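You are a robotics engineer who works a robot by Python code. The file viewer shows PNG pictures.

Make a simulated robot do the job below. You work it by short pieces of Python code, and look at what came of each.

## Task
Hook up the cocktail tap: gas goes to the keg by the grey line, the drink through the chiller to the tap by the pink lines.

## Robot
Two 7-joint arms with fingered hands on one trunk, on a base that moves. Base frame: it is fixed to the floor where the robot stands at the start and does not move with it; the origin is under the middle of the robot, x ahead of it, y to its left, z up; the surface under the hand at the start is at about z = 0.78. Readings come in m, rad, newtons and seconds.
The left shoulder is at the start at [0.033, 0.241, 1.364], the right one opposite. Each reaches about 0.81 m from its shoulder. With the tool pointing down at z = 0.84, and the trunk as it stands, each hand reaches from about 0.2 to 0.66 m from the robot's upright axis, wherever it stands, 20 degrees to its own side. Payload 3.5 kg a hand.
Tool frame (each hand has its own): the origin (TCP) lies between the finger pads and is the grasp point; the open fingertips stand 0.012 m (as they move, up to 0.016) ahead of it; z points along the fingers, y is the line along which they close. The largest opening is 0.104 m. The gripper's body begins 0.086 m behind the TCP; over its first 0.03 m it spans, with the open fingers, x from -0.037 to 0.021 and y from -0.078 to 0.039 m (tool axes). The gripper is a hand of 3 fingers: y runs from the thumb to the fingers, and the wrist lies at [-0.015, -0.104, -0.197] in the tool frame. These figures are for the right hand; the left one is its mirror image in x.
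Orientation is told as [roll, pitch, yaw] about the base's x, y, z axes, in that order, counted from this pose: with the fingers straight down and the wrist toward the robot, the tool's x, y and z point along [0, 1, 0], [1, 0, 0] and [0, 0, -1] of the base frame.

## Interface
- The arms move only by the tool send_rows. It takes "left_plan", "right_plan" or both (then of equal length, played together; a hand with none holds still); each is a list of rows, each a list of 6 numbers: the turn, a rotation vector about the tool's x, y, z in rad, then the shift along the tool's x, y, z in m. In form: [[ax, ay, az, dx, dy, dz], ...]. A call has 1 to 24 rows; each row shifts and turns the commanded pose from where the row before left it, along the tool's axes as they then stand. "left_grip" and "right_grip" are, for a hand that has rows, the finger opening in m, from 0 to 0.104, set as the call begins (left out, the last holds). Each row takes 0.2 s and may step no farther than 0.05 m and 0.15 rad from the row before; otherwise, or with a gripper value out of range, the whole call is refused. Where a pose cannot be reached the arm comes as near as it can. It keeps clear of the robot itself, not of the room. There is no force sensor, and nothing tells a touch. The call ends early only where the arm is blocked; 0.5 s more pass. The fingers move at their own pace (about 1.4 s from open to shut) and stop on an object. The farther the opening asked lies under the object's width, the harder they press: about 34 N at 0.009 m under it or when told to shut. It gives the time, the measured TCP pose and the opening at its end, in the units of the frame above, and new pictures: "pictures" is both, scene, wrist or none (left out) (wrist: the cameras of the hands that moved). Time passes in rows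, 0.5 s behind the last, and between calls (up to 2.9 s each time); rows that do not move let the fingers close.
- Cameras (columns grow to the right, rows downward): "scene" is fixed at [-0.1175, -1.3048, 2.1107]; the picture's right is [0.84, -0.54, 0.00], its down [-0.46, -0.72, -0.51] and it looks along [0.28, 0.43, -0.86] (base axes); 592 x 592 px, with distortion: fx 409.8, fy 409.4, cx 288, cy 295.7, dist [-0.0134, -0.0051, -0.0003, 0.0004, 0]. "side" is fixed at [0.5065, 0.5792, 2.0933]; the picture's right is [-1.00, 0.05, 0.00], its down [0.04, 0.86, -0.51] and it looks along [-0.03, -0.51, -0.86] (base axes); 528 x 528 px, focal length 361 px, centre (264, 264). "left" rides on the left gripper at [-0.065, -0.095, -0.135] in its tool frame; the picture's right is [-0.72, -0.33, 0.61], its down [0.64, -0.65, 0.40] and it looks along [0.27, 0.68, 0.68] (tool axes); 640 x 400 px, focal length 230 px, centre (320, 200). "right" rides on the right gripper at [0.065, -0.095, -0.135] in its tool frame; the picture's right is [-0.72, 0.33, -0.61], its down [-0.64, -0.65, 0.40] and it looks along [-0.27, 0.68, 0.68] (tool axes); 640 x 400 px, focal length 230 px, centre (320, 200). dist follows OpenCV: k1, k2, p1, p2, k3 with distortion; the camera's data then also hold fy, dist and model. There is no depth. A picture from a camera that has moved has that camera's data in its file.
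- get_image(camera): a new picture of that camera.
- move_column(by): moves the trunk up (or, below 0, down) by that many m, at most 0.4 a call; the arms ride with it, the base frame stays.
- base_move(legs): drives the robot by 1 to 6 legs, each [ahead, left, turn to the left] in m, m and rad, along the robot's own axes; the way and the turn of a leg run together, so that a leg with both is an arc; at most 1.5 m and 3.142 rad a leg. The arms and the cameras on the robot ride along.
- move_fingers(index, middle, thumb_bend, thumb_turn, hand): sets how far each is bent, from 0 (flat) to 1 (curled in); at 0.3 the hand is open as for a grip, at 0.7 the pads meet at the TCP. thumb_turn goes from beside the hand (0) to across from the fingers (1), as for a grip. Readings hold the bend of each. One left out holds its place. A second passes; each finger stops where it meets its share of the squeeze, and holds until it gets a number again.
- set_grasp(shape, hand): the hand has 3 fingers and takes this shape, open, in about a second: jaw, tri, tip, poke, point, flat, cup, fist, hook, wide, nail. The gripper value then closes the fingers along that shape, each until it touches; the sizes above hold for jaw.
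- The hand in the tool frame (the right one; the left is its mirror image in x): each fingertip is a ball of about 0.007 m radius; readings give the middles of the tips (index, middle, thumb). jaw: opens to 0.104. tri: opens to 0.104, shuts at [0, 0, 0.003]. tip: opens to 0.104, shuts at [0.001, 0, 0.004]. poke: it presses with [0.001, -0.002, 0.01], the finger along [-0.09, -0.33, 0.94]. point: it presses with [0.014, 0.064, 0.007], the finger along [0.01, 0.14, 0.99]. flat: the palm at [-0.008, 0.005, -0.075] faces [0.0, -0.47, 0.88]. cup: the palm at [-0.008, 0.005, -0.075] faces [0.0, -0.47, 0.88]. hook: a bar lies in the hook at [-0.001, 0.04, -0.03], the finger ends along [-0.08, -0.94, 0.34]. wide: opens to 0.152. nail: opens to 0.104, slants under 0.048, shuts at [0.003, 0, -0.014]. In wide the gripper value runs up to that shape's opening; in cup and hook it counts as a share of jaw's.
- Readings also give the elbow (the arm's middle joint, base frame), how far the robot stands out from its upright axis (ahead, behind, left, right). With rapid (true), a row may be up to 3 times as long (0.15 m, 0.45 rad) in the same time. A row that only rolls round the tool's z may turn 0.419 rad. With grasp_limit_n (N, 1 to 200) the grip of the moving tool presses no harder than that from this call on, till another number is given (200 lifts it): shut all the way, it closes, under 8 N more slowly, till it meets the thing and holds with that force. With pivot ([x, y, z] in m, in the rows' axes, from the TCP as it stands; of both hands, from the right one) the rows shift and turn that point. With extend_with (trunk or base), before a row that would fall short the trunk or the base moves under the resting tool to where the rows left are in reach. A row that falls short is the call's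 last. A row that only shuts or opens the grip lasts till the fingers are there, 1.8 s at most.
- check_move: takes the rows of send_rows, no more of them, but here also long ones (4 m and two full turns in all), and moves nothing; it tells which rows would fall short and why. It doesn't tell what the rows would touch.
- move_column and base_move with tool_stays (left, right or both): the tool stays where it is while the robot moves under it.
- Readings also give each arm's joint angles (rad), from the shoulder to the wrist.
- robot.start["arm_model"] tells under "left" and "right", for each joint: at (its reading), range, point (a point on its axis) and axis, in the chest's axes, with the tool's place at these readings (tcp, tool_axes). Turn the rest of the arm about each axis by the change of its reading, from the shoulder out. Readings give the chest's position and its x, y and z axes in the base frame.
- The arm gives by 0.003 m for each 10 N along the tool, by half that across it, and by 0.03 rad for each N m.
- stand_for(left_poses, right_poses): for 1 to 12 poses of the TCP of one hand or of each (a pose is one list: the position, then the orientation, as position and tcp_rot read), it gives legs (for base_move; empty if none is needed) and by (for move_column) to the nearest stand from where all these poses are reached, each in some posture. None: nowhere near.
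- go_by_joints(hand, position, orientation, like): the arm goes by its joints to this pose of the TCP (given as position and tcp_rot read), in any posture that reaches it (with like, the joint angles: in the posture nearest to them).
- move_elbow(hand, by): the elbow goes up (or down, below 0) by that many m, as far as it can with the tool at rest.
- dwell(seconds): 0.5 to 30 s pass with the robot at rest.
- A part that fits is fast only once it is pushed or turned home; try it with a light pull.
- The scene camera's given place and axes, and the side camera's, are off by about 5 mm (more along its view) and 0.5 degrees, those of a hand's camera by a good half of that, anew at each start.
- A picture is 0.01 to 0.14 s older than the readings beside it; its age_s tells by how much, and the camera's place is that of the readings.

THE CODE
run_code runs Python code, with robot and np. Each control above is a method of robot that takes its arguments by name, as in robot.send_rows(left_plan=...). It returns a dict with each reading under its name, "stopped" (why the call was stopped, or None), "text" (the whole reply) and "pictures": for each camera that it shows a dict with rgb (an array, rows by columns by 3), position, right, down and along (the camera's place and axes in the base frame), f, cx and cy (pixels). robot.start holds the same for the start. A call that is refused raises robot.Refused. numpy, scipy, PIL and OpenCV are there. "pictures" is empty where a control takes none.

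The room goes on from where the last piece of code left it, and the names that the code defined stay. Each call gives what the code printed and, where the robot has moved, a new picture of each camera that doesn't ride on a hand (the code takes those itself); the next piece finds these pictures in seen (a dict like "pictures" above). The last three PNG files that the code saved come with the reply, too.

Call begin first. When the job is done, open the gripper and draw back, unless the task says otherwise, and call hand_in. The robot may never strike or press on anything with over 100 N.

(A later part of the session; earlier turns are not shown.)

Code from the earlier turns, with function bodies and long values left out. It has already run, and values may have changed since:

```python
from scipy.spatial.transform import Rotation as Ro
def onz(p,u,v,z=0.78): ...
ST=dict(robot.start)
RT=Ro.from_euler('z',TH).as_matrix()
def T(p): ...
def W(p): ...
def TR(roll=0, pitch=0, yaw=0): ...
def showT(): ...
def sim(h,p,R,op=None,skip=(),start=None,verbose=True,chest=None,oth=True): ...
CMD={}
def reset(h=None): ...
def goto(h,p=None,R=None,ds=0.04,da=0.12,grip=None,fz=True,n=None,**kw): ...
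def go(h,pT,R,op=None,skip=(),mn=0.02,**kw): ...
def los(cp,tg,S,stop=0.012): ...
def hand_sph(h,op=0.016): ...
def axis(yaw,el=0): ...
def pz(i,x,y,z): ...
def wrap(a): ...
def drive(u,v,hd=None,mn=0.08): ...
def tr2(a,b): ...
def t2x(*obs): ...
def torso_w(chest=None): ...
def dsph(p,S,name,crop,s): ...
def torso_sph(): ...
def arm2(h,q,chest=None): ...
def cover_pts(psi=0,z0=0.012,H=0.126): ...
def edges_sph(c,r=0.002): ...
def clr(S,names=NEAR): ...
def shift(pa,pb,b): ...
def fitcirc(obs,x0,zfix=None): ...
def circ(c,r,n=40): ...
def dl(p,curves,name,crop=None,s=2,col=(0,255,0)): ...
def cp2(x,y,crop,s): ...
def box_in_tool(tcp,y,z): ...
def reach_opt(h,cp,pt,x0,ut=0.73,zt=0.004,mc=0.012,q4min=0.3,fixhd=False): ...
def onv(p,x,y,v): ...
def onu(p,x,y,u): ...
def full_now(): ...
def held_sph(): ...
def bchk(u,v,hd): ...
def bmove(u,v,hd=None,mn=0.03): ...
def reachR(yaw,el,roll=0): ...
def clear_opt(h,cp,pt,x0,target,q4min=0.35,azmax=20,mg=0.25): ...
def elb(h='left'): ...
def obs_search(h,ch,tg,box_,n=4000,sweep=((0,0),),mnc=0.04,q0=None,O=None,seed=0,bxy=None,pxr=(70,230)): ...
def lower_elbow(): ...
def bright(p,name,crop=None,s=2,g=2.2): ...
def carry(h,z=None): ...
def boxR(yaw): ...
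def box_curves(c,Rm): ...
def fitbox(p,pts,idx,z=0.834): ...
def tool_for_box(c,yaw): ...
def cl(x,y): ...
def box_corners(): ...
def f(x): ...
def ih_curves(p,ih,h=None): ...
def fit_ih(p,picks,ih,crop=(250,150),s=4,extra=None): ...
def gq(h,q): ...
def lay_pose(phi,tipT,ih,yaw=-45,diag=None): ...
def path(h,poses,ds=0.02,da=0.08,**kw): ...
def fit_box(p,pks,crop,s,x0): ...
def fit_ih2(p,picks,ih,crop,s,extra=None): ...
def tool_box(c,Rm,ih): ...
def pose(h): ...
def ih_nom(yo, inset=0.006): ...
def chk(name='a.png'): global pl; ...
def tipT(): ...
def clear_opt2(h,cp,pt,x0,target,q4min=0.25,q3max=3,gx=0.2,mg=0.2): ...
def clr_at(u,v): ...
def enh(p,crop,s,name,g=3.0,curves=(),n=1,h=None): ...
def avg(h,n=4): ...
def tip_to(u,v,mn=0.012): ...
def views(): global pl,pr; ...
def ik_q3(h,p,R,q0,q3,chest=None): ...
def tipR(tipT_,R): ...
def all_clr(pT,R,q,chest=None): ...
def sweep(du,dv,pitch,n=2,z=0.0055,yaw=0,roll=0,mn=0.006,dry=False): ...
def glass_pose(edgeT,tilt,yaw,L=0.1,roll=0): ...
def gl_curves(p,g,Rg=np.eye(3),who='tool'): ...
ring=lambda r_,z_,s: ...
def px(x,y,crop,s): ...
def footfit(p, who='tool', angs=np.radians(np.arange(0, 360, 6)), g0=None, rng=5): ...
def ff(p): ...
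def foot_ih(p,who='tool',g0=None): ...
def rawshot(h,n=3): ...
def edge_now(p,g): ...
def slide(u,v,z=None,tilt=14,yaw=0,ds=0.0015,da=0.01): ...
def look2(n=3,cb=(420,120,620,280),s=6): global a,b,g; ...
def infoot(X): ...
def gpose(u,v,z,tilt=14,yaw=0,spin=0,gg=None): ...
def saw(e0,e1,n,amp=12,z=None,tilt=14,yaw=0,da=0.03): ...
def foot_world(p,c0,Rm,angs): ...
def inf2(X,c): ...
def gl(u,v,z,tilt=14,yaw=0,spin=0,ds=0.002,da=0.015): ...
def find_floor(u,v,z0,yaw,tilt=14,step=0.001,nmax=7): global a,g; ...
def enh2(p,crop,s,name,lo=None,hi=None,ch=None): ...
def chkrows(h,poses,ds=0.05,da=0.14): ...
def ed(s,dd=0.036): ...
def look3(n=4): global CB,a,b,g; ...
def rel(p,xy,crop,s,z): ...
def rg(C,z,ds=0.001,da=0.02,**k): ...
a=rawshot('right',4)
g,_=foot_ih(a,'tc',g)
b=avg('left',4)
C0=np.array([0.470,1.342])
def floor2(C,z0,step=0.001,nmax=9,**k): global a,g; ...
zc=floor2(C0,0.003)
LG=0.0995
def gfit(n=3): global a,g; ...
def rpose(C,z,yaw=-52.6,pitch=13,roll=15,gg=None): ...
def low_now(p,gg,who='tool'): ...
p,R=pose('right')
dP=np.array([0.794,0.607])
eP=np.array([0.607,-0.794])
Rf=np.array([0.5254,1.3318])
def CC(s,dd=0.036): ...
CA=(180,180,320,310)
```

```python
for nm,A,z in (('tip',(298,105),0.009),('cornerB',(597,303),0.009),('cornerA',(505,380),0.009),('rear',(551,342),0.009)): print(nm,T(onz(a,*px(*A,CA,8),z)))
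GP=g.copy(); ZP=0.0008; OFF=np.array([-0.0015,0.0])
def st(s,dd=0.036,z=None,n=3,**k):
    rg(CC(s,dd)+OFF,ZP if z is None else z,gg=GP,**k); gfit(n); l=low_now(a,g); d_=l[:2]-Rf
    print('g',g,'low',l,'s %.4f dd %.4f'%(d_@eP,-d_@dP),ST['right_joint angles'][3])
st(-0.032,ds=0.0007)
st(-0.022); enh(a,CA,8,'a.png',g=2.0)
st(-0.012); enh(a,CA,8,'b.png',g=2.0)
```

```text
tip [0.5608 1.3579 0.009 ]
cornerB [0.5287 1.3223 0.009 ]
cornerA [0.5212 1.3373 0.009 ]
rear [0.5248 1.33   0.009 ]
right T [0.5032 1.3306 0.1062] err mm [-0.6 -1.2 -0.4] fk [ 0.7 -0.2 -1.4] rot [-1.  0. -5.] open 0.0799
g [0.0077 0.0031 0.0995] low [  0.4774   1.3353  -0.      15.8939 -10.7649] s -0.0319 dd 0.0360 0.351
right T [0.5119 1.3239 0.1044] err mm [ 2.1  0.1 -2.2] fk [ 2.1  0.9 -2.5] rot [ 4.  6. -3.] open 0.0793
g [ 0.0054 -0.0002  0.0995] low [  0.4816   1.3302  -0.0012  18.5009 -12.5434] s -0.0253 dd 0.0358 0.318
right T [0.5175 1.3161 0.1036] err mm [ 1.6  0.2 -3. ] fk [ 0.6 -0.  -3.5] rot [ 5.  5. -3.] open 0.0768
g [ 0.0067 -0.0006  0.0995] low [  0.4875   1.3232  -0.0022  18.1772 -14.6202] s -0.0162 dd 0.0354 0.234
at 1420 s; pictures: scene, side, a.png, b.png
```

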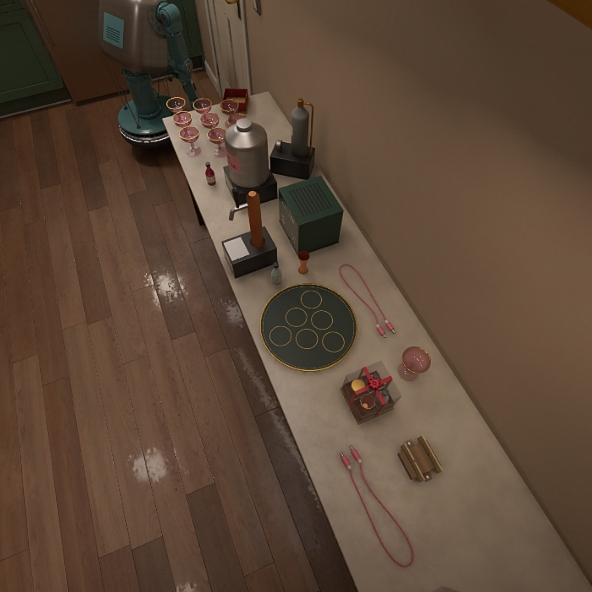

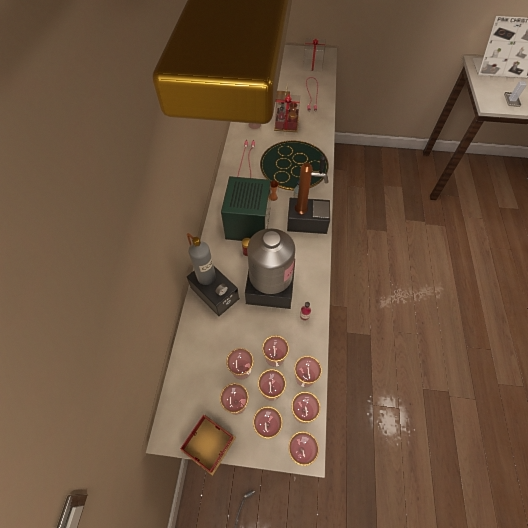

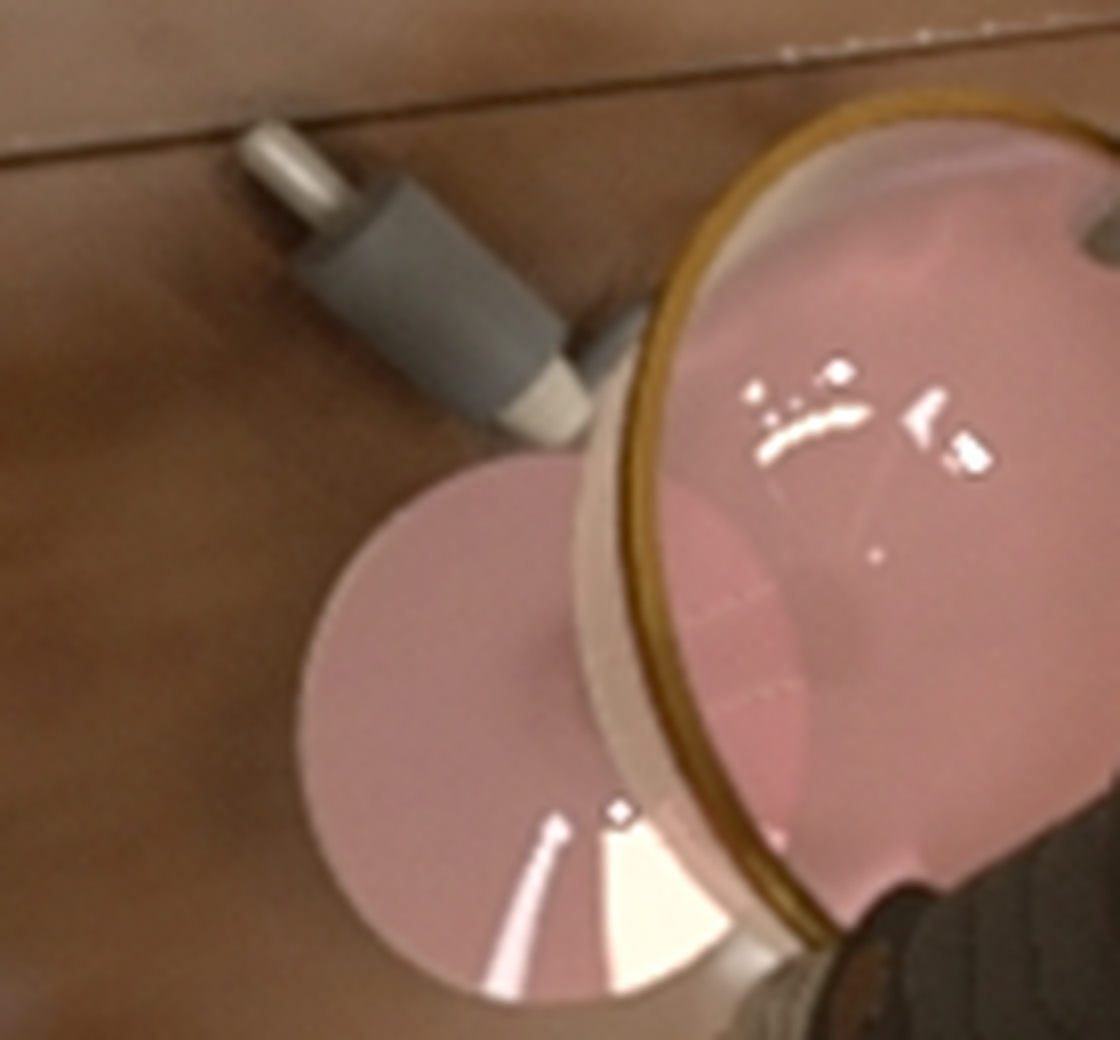

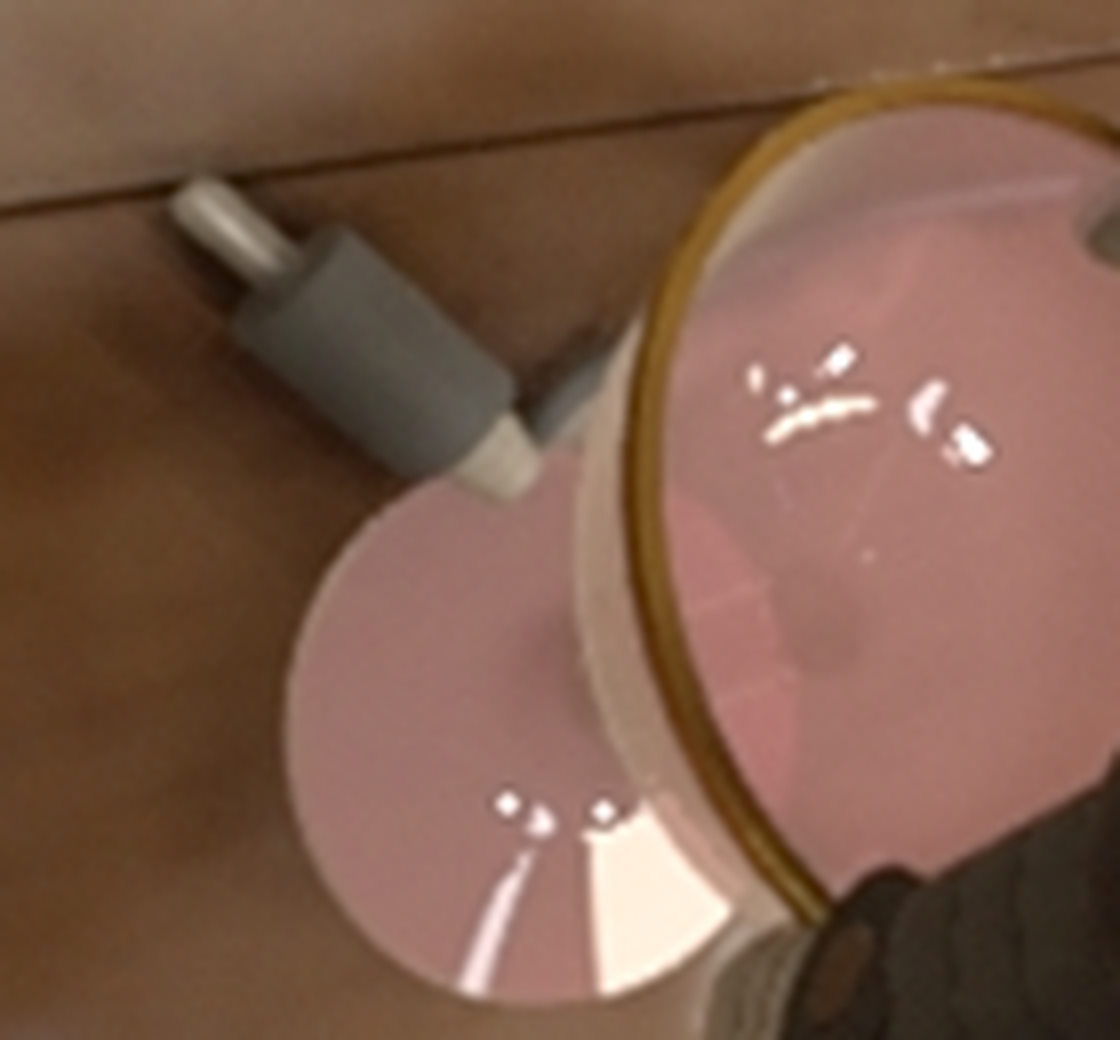

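```python
print(T(onz(a,*px(195,197,CA,8),0.009)),T(onz(a,*px(523,487,CA,8),0.009)),ST['right_fingertips'])
ZP=0.0016
st(-0.003); enh(a,CA,8,'a.png',g=2.0)
st(0.007); enh(a,CA,8,'b.png',g=2.0)
```

```text
[0.5619 1.3581 0.009 ] [0.5179 1.3242 0.009 ] [[0.0046, 0.0456, 0.0046], [-0.0104, 0.044, 0.004], [-0.0001, -0.05, 0.0023]]
right T [0.5234 1.3097 0.1061] err mm [ 2.   0.9 -1.3] fk [ 2.1  1.1 -2.3] rot [ 0.  1. -4.] open 0.0781
g [0.0091 0.0004 0.0995] low [  0.4968   1.3167   0.      16.6339 -16.5712] s -0.0054 dd 0.0319 0.351
right T [0.5309 1.3003 0.1048] err mm [ 3.4 -0.5 -2.6] fk [ 2.7 -0.4 -2.9] rot [ 0.  1. -5.] open 0.0782
g [0.0099 0.001  0.0995] low [  0.5044   1.3073  -0.0014  16.0331 -17.1596] s 0.0067 dd 0.0315 0.302
at 1425 s; pictures: scene, side, a.png, b.png
```

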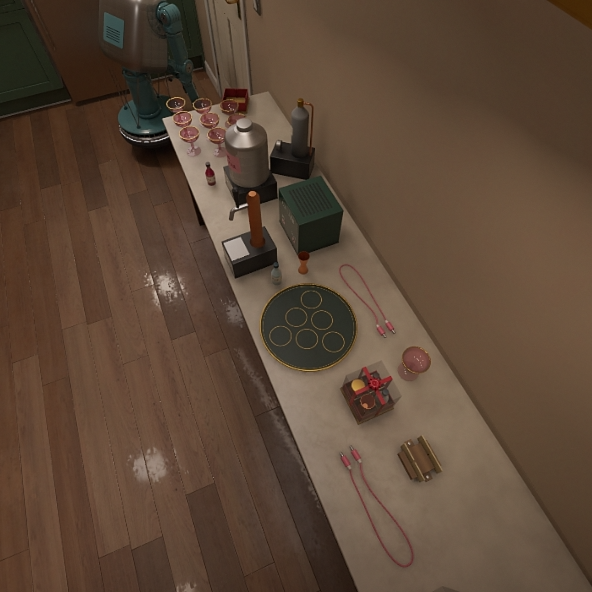

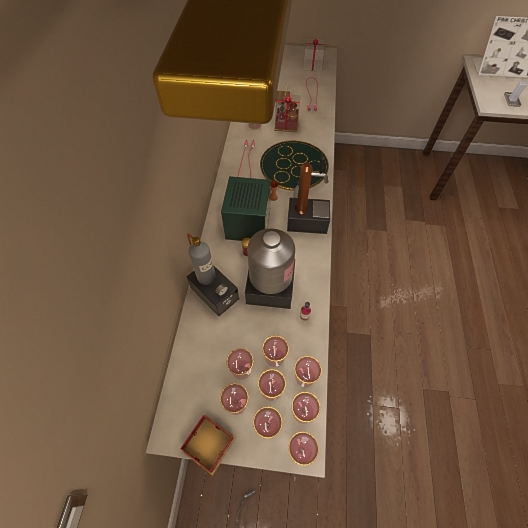

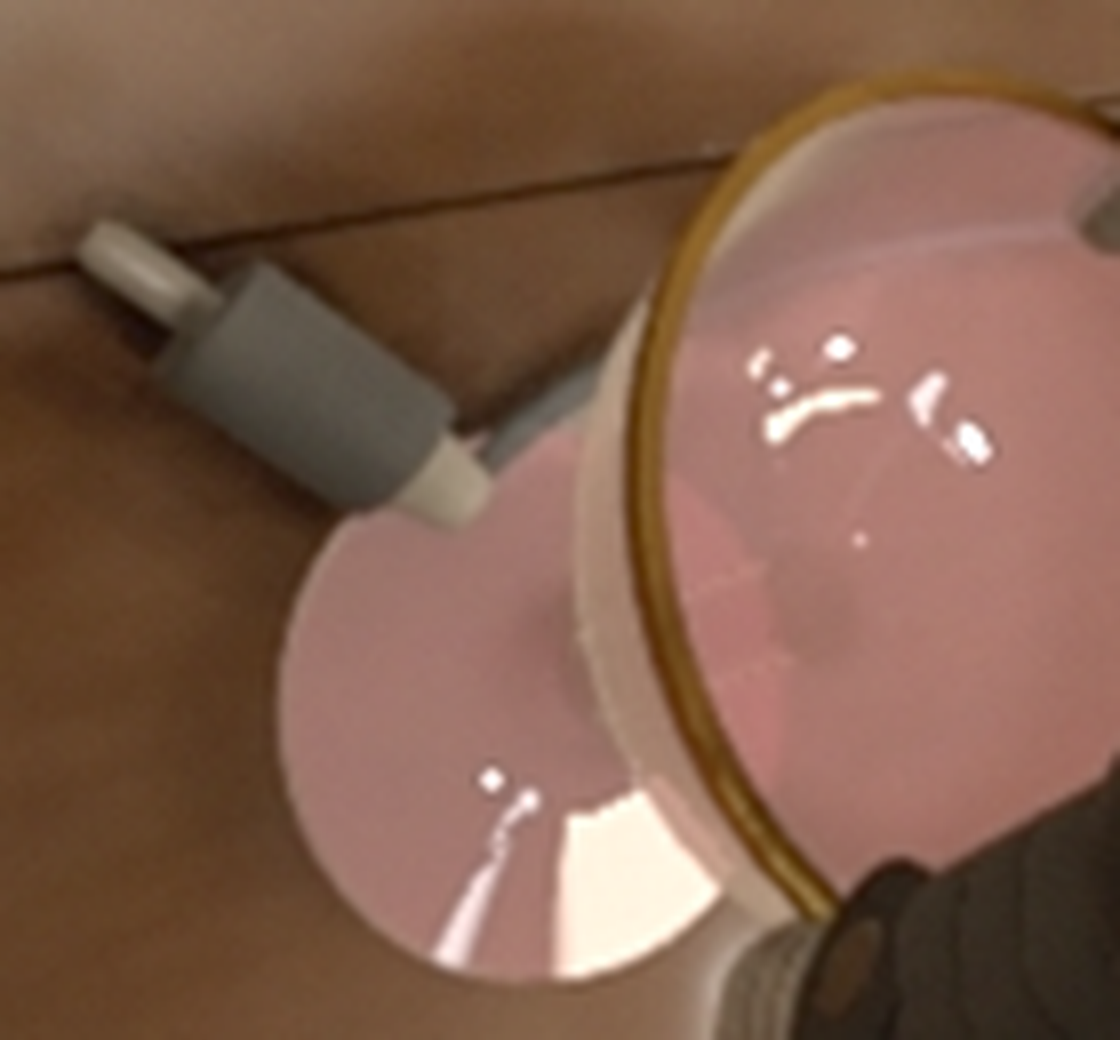

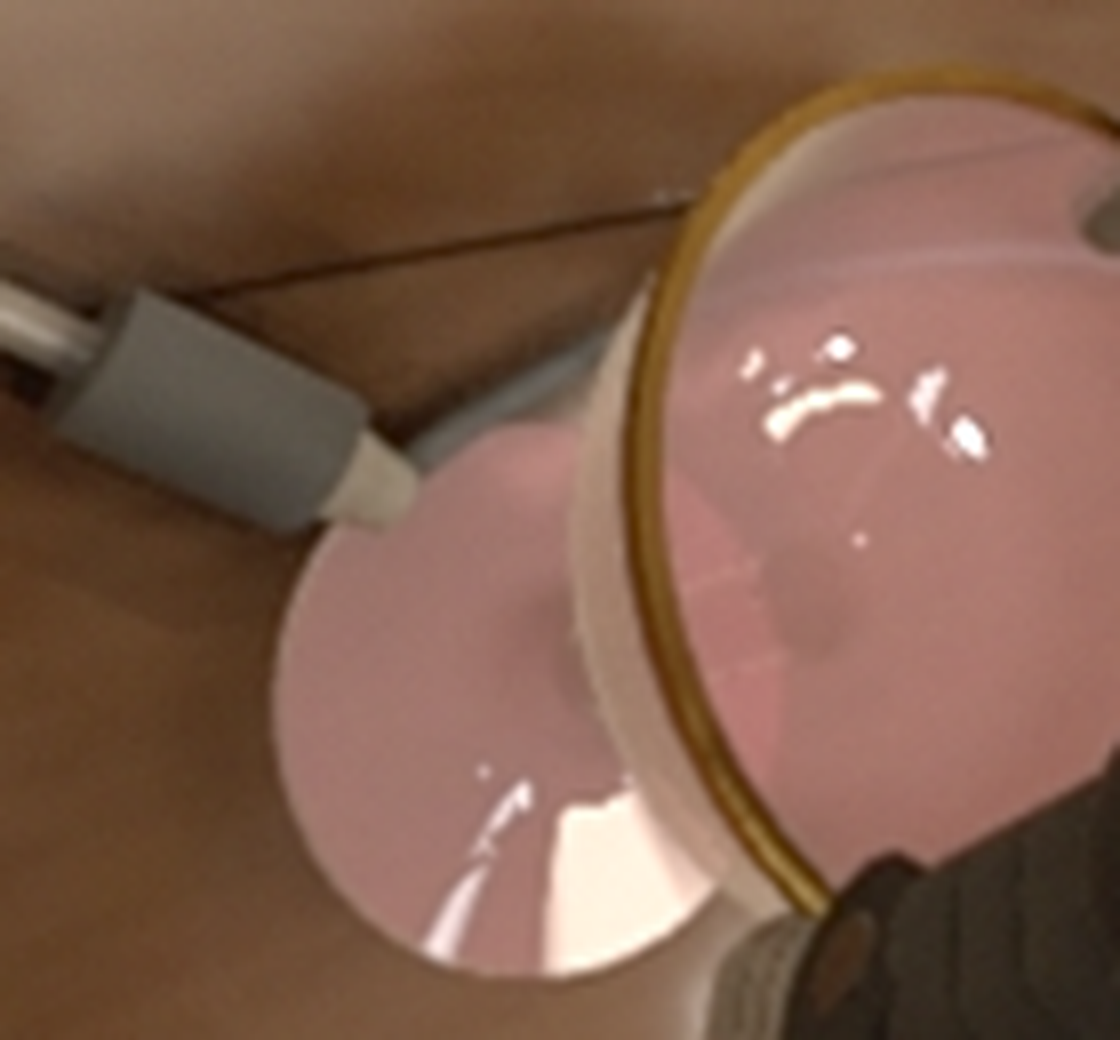

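```python
rg(CC(0.007,0.048)+OFF,0.004,gg=GP,ds=0.002)
rg(CC(0.0,0.055)+OFF,0.035,gg=GP,ds=0.005)
gfit(); print(g)
rg((0.48,1.37),0.04,yaw=-55,pitch=14,roll=3,ds=0.008,da=0.04)
gfit(4); print(g,low_now(a,g),ST['right_opening'],ST['right_fingertips'])
CA=(150,130,350,290); enh(a,CA,6,'a.png',g=2.0)
```

```text
right T [0.5218 1.2928 0.108 ] err mm [ 3.9 -0.7 -1.8] fk [ 3.1 -0.4 -2.3] rot [ 0.  1. -4.] open 0.0788
right T [0.5113 1.293  0.1391] err mm [ 3.2 -1.8 -1.7] fk [ 3.5 -1.6 -2.5] rot [ 0.  1. -4.] open 0.0788
[0.0096 0.0015 0.0995]
right T [0.4912 1.3484 0.1443] err mm [ 1.9 -0.5 -1.4] fk [ 1.6 -0.5 -2.6] rot [-0.  2. -1.] open 0.0788
[0.0086 0.0011 0.0995] [  0.4804   1.369    0.0377  14.095  -63.0894] 0.0788 [[0.0061, 0.046, 0.0038], [-0.0111, 0.0447, 0.0042], [0.0004, -0.0479, 0.0031]]
at 1430 s; pictures: scene, side, a.png
```

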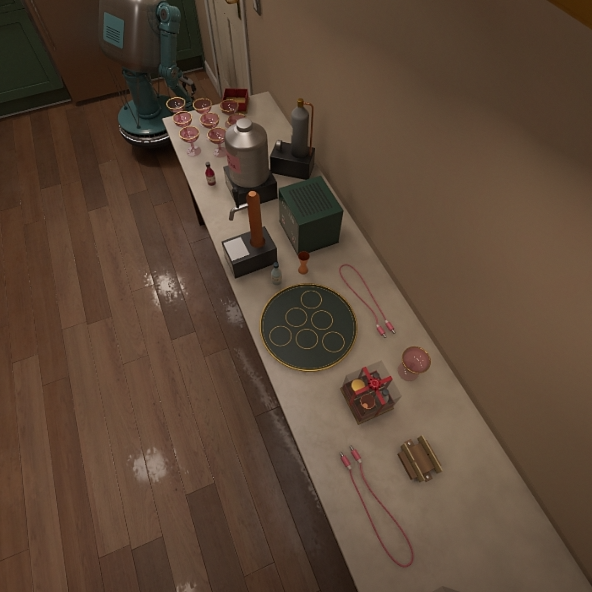

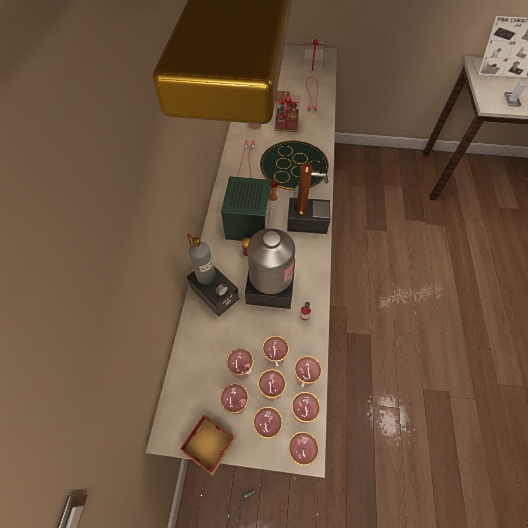

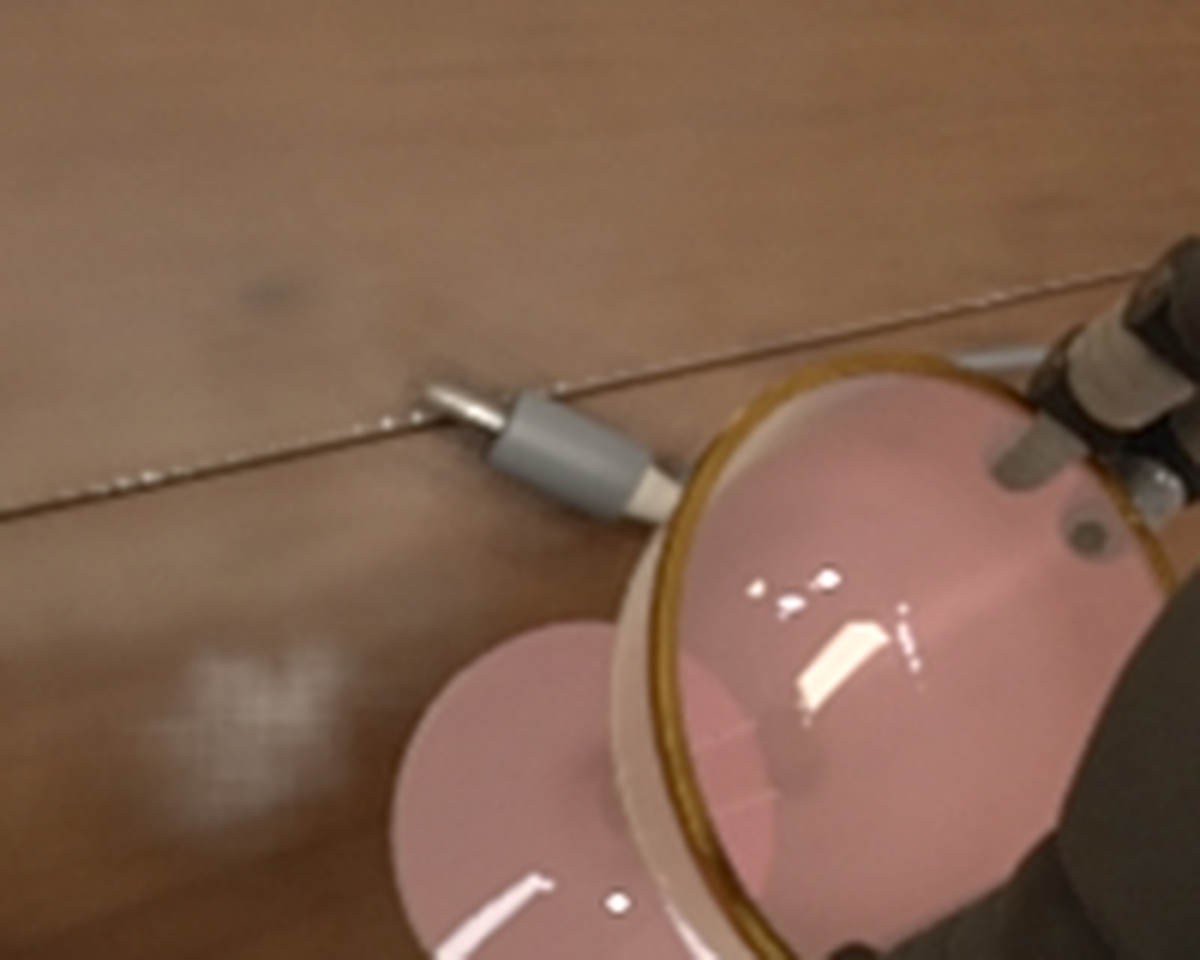

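```python
tp=T(onz(a,*px(428,393,CA,6),0.009)); rr=T(onz(a,*px(635,484,CA,6),0.009)); print(tp,rr,np.degrees(np.arctan2(*(tp-rr)[[1,0]])))
GP=g.copy(); K=dict(yaw=-50,pitch=14,roll=5,gg=GP)
d_=(tp-rr)[:2]/np.linalg.norm((tp-rr)[:2]); n_=np.array([-d_[1],d_[0]])
Cs=tp[:2]+0.002*d_+0.047*n_; print(Cs)
rg(Cs,0.035,ds=0.008,**K); rg(Cs,0.009,ds=0.003,**K)
C1=np.array([0.566,1.380]); C2=np.array([0.577,1.362])
rg(C1,0.009,ds=0.002,**K); rg(C2,0.009,ds=0.002,**K)
rg(C2+[-0.004,0.012],0.012,ds=0.002,**K)
rg(C2+[-0.02,0.02],0.04,ds=0.005,**K)
rg((0.485,1.345),0.04,ds=0.01,**K)
gfit(4); print(g,low_now(a,g))
CA=(150,130,350,290); enh(a,CA,6,'a.png',g=2.0)
```

```text
[0.5677 1.3671 0.009 ] [0.5392 1.3314 0.009 ] 51.4446013015694
[0.5322 1.3979]
right T [0.5518 1.3801 0.1393] err mm [ 4.8 -0.2 -1.3] fk [ 2.9 -0.  -2.6] rot [ 2. -5.  1.] open 0.0788
right T [0.5512 1.3788 0.1133] err mm [ 4.2 -1.5 -1.3] fk [ 2.5 -1.7 -2.6] rot [ 2. -5.  1.] open 0.0788
right T [0.584  1.3617 0.1127] err mm [ 3.2 -0.6 -1.9] fk [ 3.2 -0.2 -1.9] rot [ 1. -4. -0.] open 0.0788
right T [0.595  1.3427 0.1135] err mm [ 3.1 -1.7 -1.1] fk [ 2.2 -0.7 -2.1] rot [ 1. -4. -0.] open 0.079
right T [0.5912 1.3555 0.1149] err mm [ 3.3 -0.8 -2.7] fk [ 2.9 -1.6 -2.5] rot [ 1. -4. -0.] open 0.079
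right T [0.575  1.3623 0.1436] err mm [ 3.2 -2.  -2. ] fk [ 2.6 -2.  -2. ] rot [ 1. -4. -0.] open 0.079
right T [0.5016 1.3276 0.1421] err mm [ 1.7  0.2 -3.5] fk [ 1.7 -0.3 -3.8] rot [ 2. -3. -0.] open 0.0793
[0.009  0.0012 0.0995] [  0.4875   1.3451   0.0363  13.8168 -51.9574]
at 1448 s; pictures: scene, side, a.png
```

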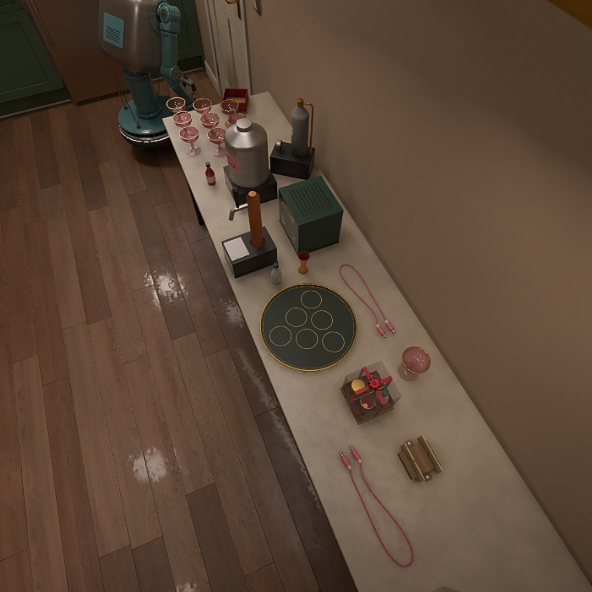

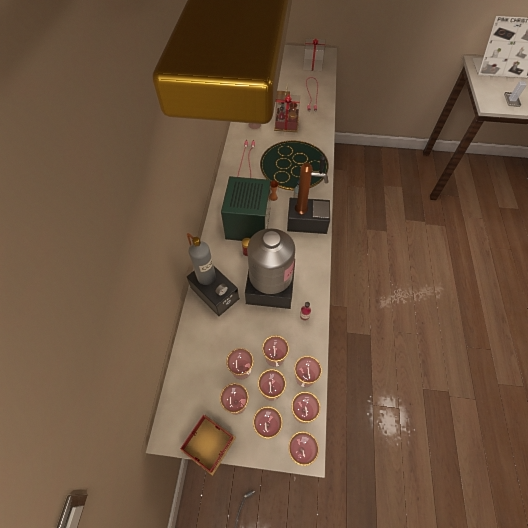

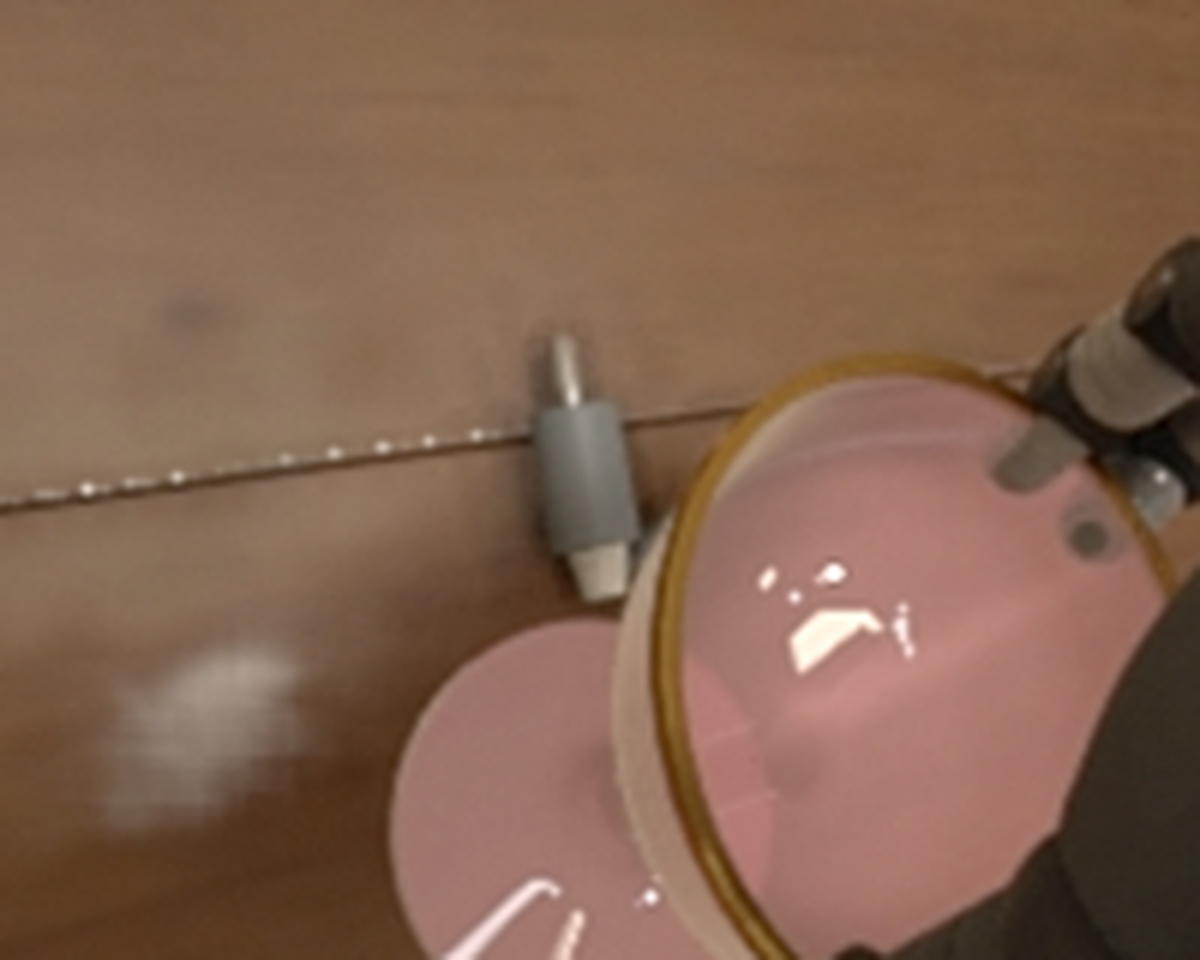

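```python
for nm,A,z in (('tip',(562,338),0.009),('B',(640,540),0.009),('A',(552,553),0.009),('bootend',(606,598),0.009),('h1',(642,555),0.007),('h2',(665,522),0.005),('h3',(740,470),0.0025),('h4',(830,445),0.0025),('h5',(930,437),0.0025)): print(nm,T(onz(a,*px(*A,CA,6),z)))
reset('right')
bmove(0.195,1.45,None,mn=0.003)
GP=g.copy(); K=dict(yaw=-40,pitch=14,roll=7,gg=GP)
C0=np.array([0.488,1.331])
print(chkrows('right',[rpose(C0,0.03,**K),rpose(C0,-0.005,**K),rpose((0.53,1.28),-0.005,**K)])[:200])
```

```text
tip [0.5818 1.3225 0.009 ]
B [0.5364 1.3142 0.009 ]
A [0.5371 1.333  0.009 ]
bootend [0.5258 1.3238 0.009 ]
h1 [0.5333 1.3136 0.007 ]
h2 [0.5395 1.3063 0.005 ]
h3 [0.5484 1.2851 0.0025]
h4 [0.5509 1.2607 0.0025]
h5 [0.549  1.2319 0.0025]
bchk [(0.0161, 'line'), (0.2429, 'dhandle'), (0.2429, 'wall')]
base [0.195  1.4506] 29.8
every row is in reach
right fingertips at the last pose, as now bent (base frame): [[0.785, 1.128, 0.085], [0.772, 1.118, 0.088], [0.724, 1.195, 0.11]]
at 1449 s; pictures: scene, side
```

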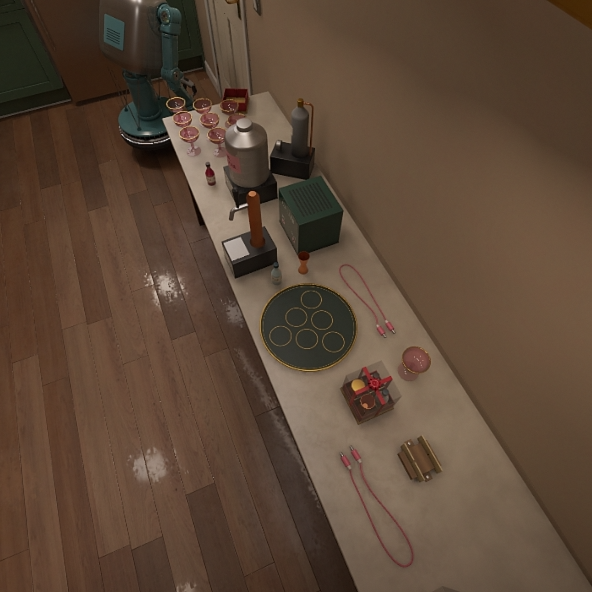

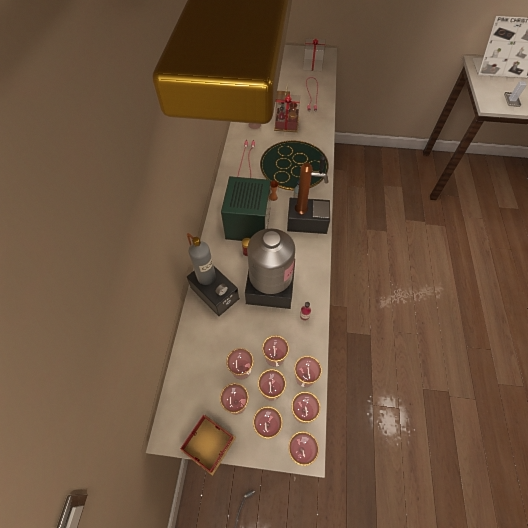

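```python
K=dict(yaw=-25,pitch=14,roll=5)
C0=np.array([0.484,1.327])
rg(C0,0.03,ds=0.008,da=0.04,**K); rg(C0,0.006,ds=0.003,**K); rg(C0,0.002,ds=0.001,**K)
def floor3(C,z0,step=0.0007,nmax=10,**k):
    gg=g.copy(); R=rpose(C,0,**k)[1]; sx=(RT.T@R)[:2,0]; z=z0; H=[]
    for i in range(nmax):
        path('right',[rpose(C-0.0015*sx,z,gg=gg,**k),rpose(C+0.0015*sx,z,gg=gg,**k)],ds=0.00075)
        gfit(2); print('   ',round(z,4),g,low_now(a,g),ST['right_opening'],ST['right_joint angles'][3]); H.append(g[0])
        if len(H)>1 and abs(H[-1]-H[0])>0.0008: return z
        z-=step
zc=floor3(C0,0.002,**K); print(zc)
CA=(180,170,340,310); enh(a,CA,7,'a.png',g=2.0)
```

```text
right T [0.5043 1.3192 0.1381] err mm [-0.3  2.2  2.5] fk [1.7 2.3 2.1] rot [-0. -3.  1.] open 0.0792
right T [0.5043 1.3186 0.1123] err mm [-0.3  1.6  0.7] fk [1.6 2.  1.4] rot [-0. -3.  1.] open 0.0792
right T [0.5044 1.3176 0.1087] err mm [-0.2  0.6  1.1] fk [0.2 2.2 1.3] rot [-0. -3.  1.] open 0.0793
right T [0.505  1.3197 0.1093] err mm [-0.2  1.4  1.7] rot [-0. -3.  1.] q [0.209, 0.073, -0.358, 0.576, -1.077, -0.508, 2.299]
    0.002 [0.0098 0.0013 0.0995] [  0.4859   1.3298   0.0036  13.6474 -27.8671] 0.0793 0.576
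right T [0.504  1.3177 0.108 ] err mm [-1.3 -0.6  1.1] rot [-0. -3.  1.] q [0.223, 0.07, -0.367, 0.543, -1.103, -0.501, 2.335]
    0.0013 [0.0093 0.0013 0.0995] [  0.4845   1.3282   0.002   13.6147 -26.5676] 0.0793 0.543
right T [0.5046 1.3198 0.1079] err mm [-0.6  1.4  1.7] rot [-0. -3.  1.] q [0.229, 0.066, -0.368, 0.531, -1.11, -0.501, 2.347]
    0.0006 [0.0098 0.0013 0.0995] [  0.4845   1.3303   0.0011  13.6191 -27.6515] 0.0793 0.531
right T [0.5042 1.3186 0.1066] err mm [-1.   0.2  1.1] rot [-0. -3.  1.] q [0.23, 0.068, -0.372, 0.52, -1.122, -0.497, 2.365]
    -0.0001 [0.0096 0.0013 0.0995] [  0.4837   1.3282   0.0007  13.6429 -27.2229] 0.0793 0.52
right T [0.504  1.3195 0.1052] err mm [-1.3  1.2  0.4] rot [-0. -3.  1.] q [0.234, 0.065, -0.37, 0.52, -1.119, -0.499, 2.36]
    -0.0008 [0.0098 0.0014 0.0995] [  0.4845   1.3304   0.0006  13.5811 -27.7958] 0.0793 0.52
right T [0.504 1.318 0.106] err mm [-1.2 -0.3  1.9] rot [-0. -3.  1.] q [0.237, 0.066, -0.374, 0.51, -1.127, -0.496, 2.372]
    -0.0015 [0.01   0.0014 0.0995] [  0.4845   1.329    0.      13.5984 -28.319 ] 0.0793 0.51
right T [0.5044 1.3186 0.1032] err mm [-0.8  0.3 -0.2] rot [-0. -3.  1.] q [0.255, 0.059, -0.386, 0.471, -1.155, -0.49, 2.416]
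    -0.0022 [0.0098 0.0014 0.0995] [  0.4837   1.3299  -0.0016  13.6486 -27.8015] 0.0793 0.471
right T [0.5028 1.3176 0.1052] err mm [-2.5 -0.7  2.5] rot [-0. -3.  1.] q [0.258, 0.059, -0.389, 0.463, -1.162, -0.489, 2.428]
    -0.0029 [0.0081 0.0012 0.0995] [  0.4825   1.3277  -0.0012  13.67   -24.0368] 0.0793 0.463
-0.0029000000000000002
at 1471 s; pictures: scene, side, a.png
```

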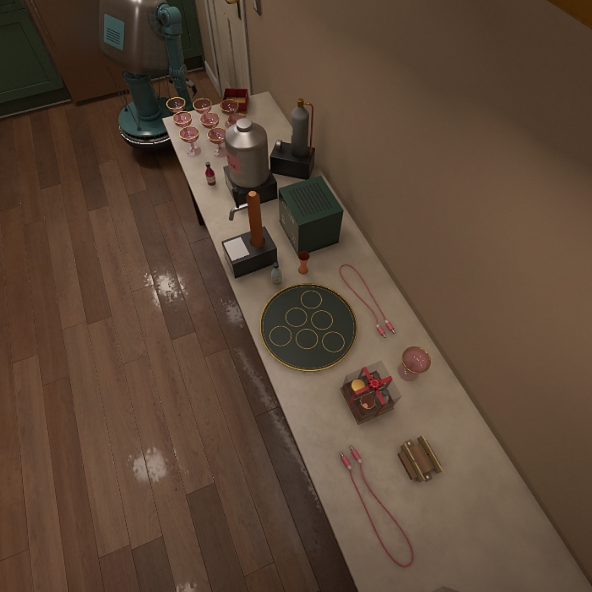

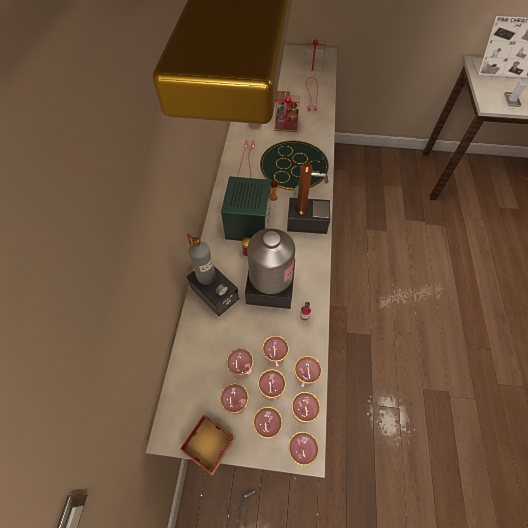

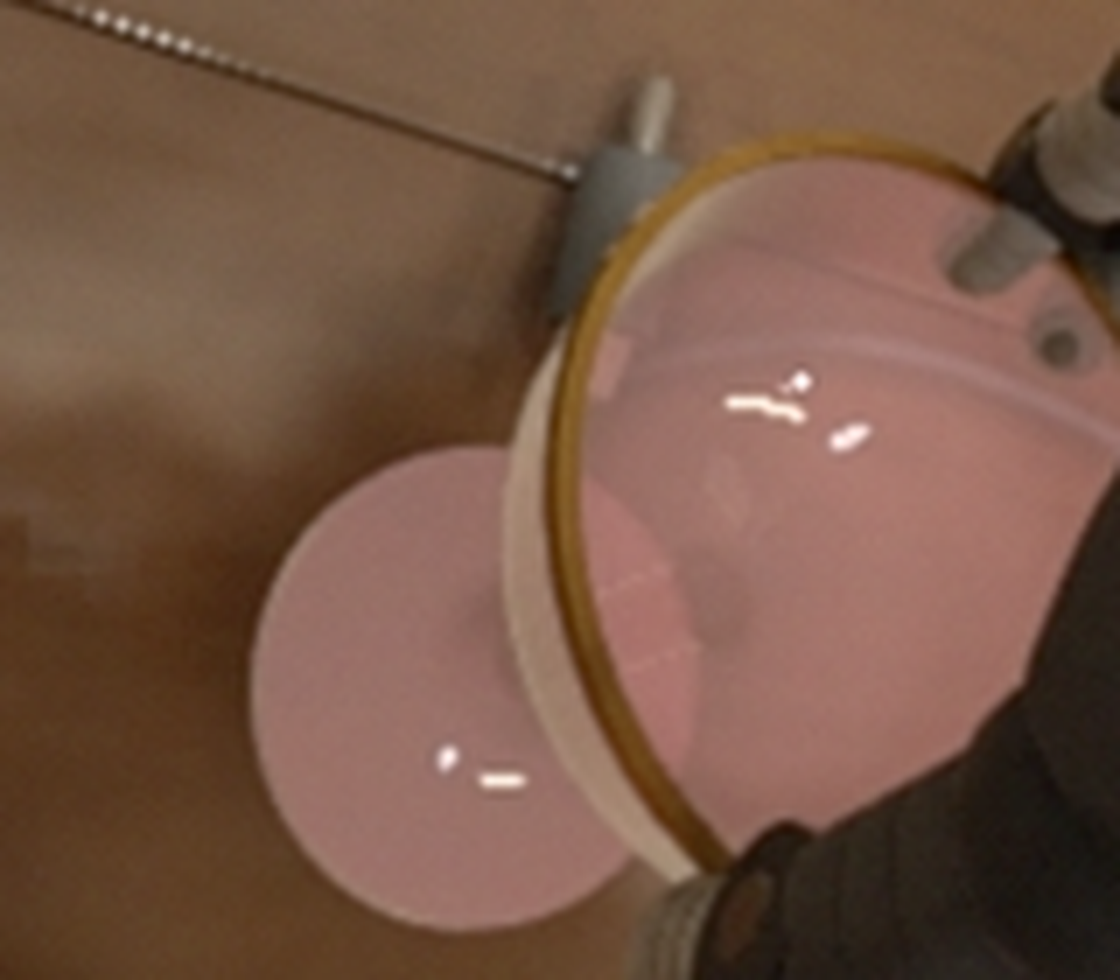

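```python
ZP=-0.0021; GP=g.copy()
def s2(C,z=None,name=None,n=3,**k):
    global GP
    kk=dict(K); kk.update(k); rg(np.array(C),ZP if z is None else z,gg=GP,**kk); gfit(n); l=low_now(a,g)
    print('   g',g,'low',l,ST['right_joint angles'][3],ST['right_opening'])
    if name: enh(a,CA,7,name,g=2.0)
s2((0.485,1.325),ds=0.0007)
s2((0.502,1.3225),name='a.png')
K['yaw']=-60
s2((0.502,1.3225),name='b.png',da=0.03,ds=0.002)
```

```text
right T [0.5039 1.3148 0.1065] err mm [-2.1 -1.   3. ] fk [-1.5 -0.5  2. ] rot [-0. -3.  1.] open 0.0793
   g [0.0093 0.0013 0.0995] low [  0.4838   1.3249  -0.0001  13.6233 -26.3857] 0.489 0.0793
right T [0.5203 1.3134 0.1034] err mm [-2.7  0.1 -0.1] fk [-1.6  0.6  0.8] rot [ 0. -1.  1.] open 0.0792
   g [0.0091 0.0009 0.0995] low [  0.4997   1.3234  -0.0019  13.9541 -26.2477] 0.471 0.0792
right T [0.5114 1.3035 0.1043] err mm [-2.4  0.6  0.8] fk [0.6 1.5 1.2] rot [-2. -0. -2.] open 0.0792
   g [0.01   0.0009 0.0995] low [  0.5019   1.3242  -0.0012  13.8594 -62.8848] 0.471 0.0792
at 1481 s; pictures: scene, side, a.png, b.png
```

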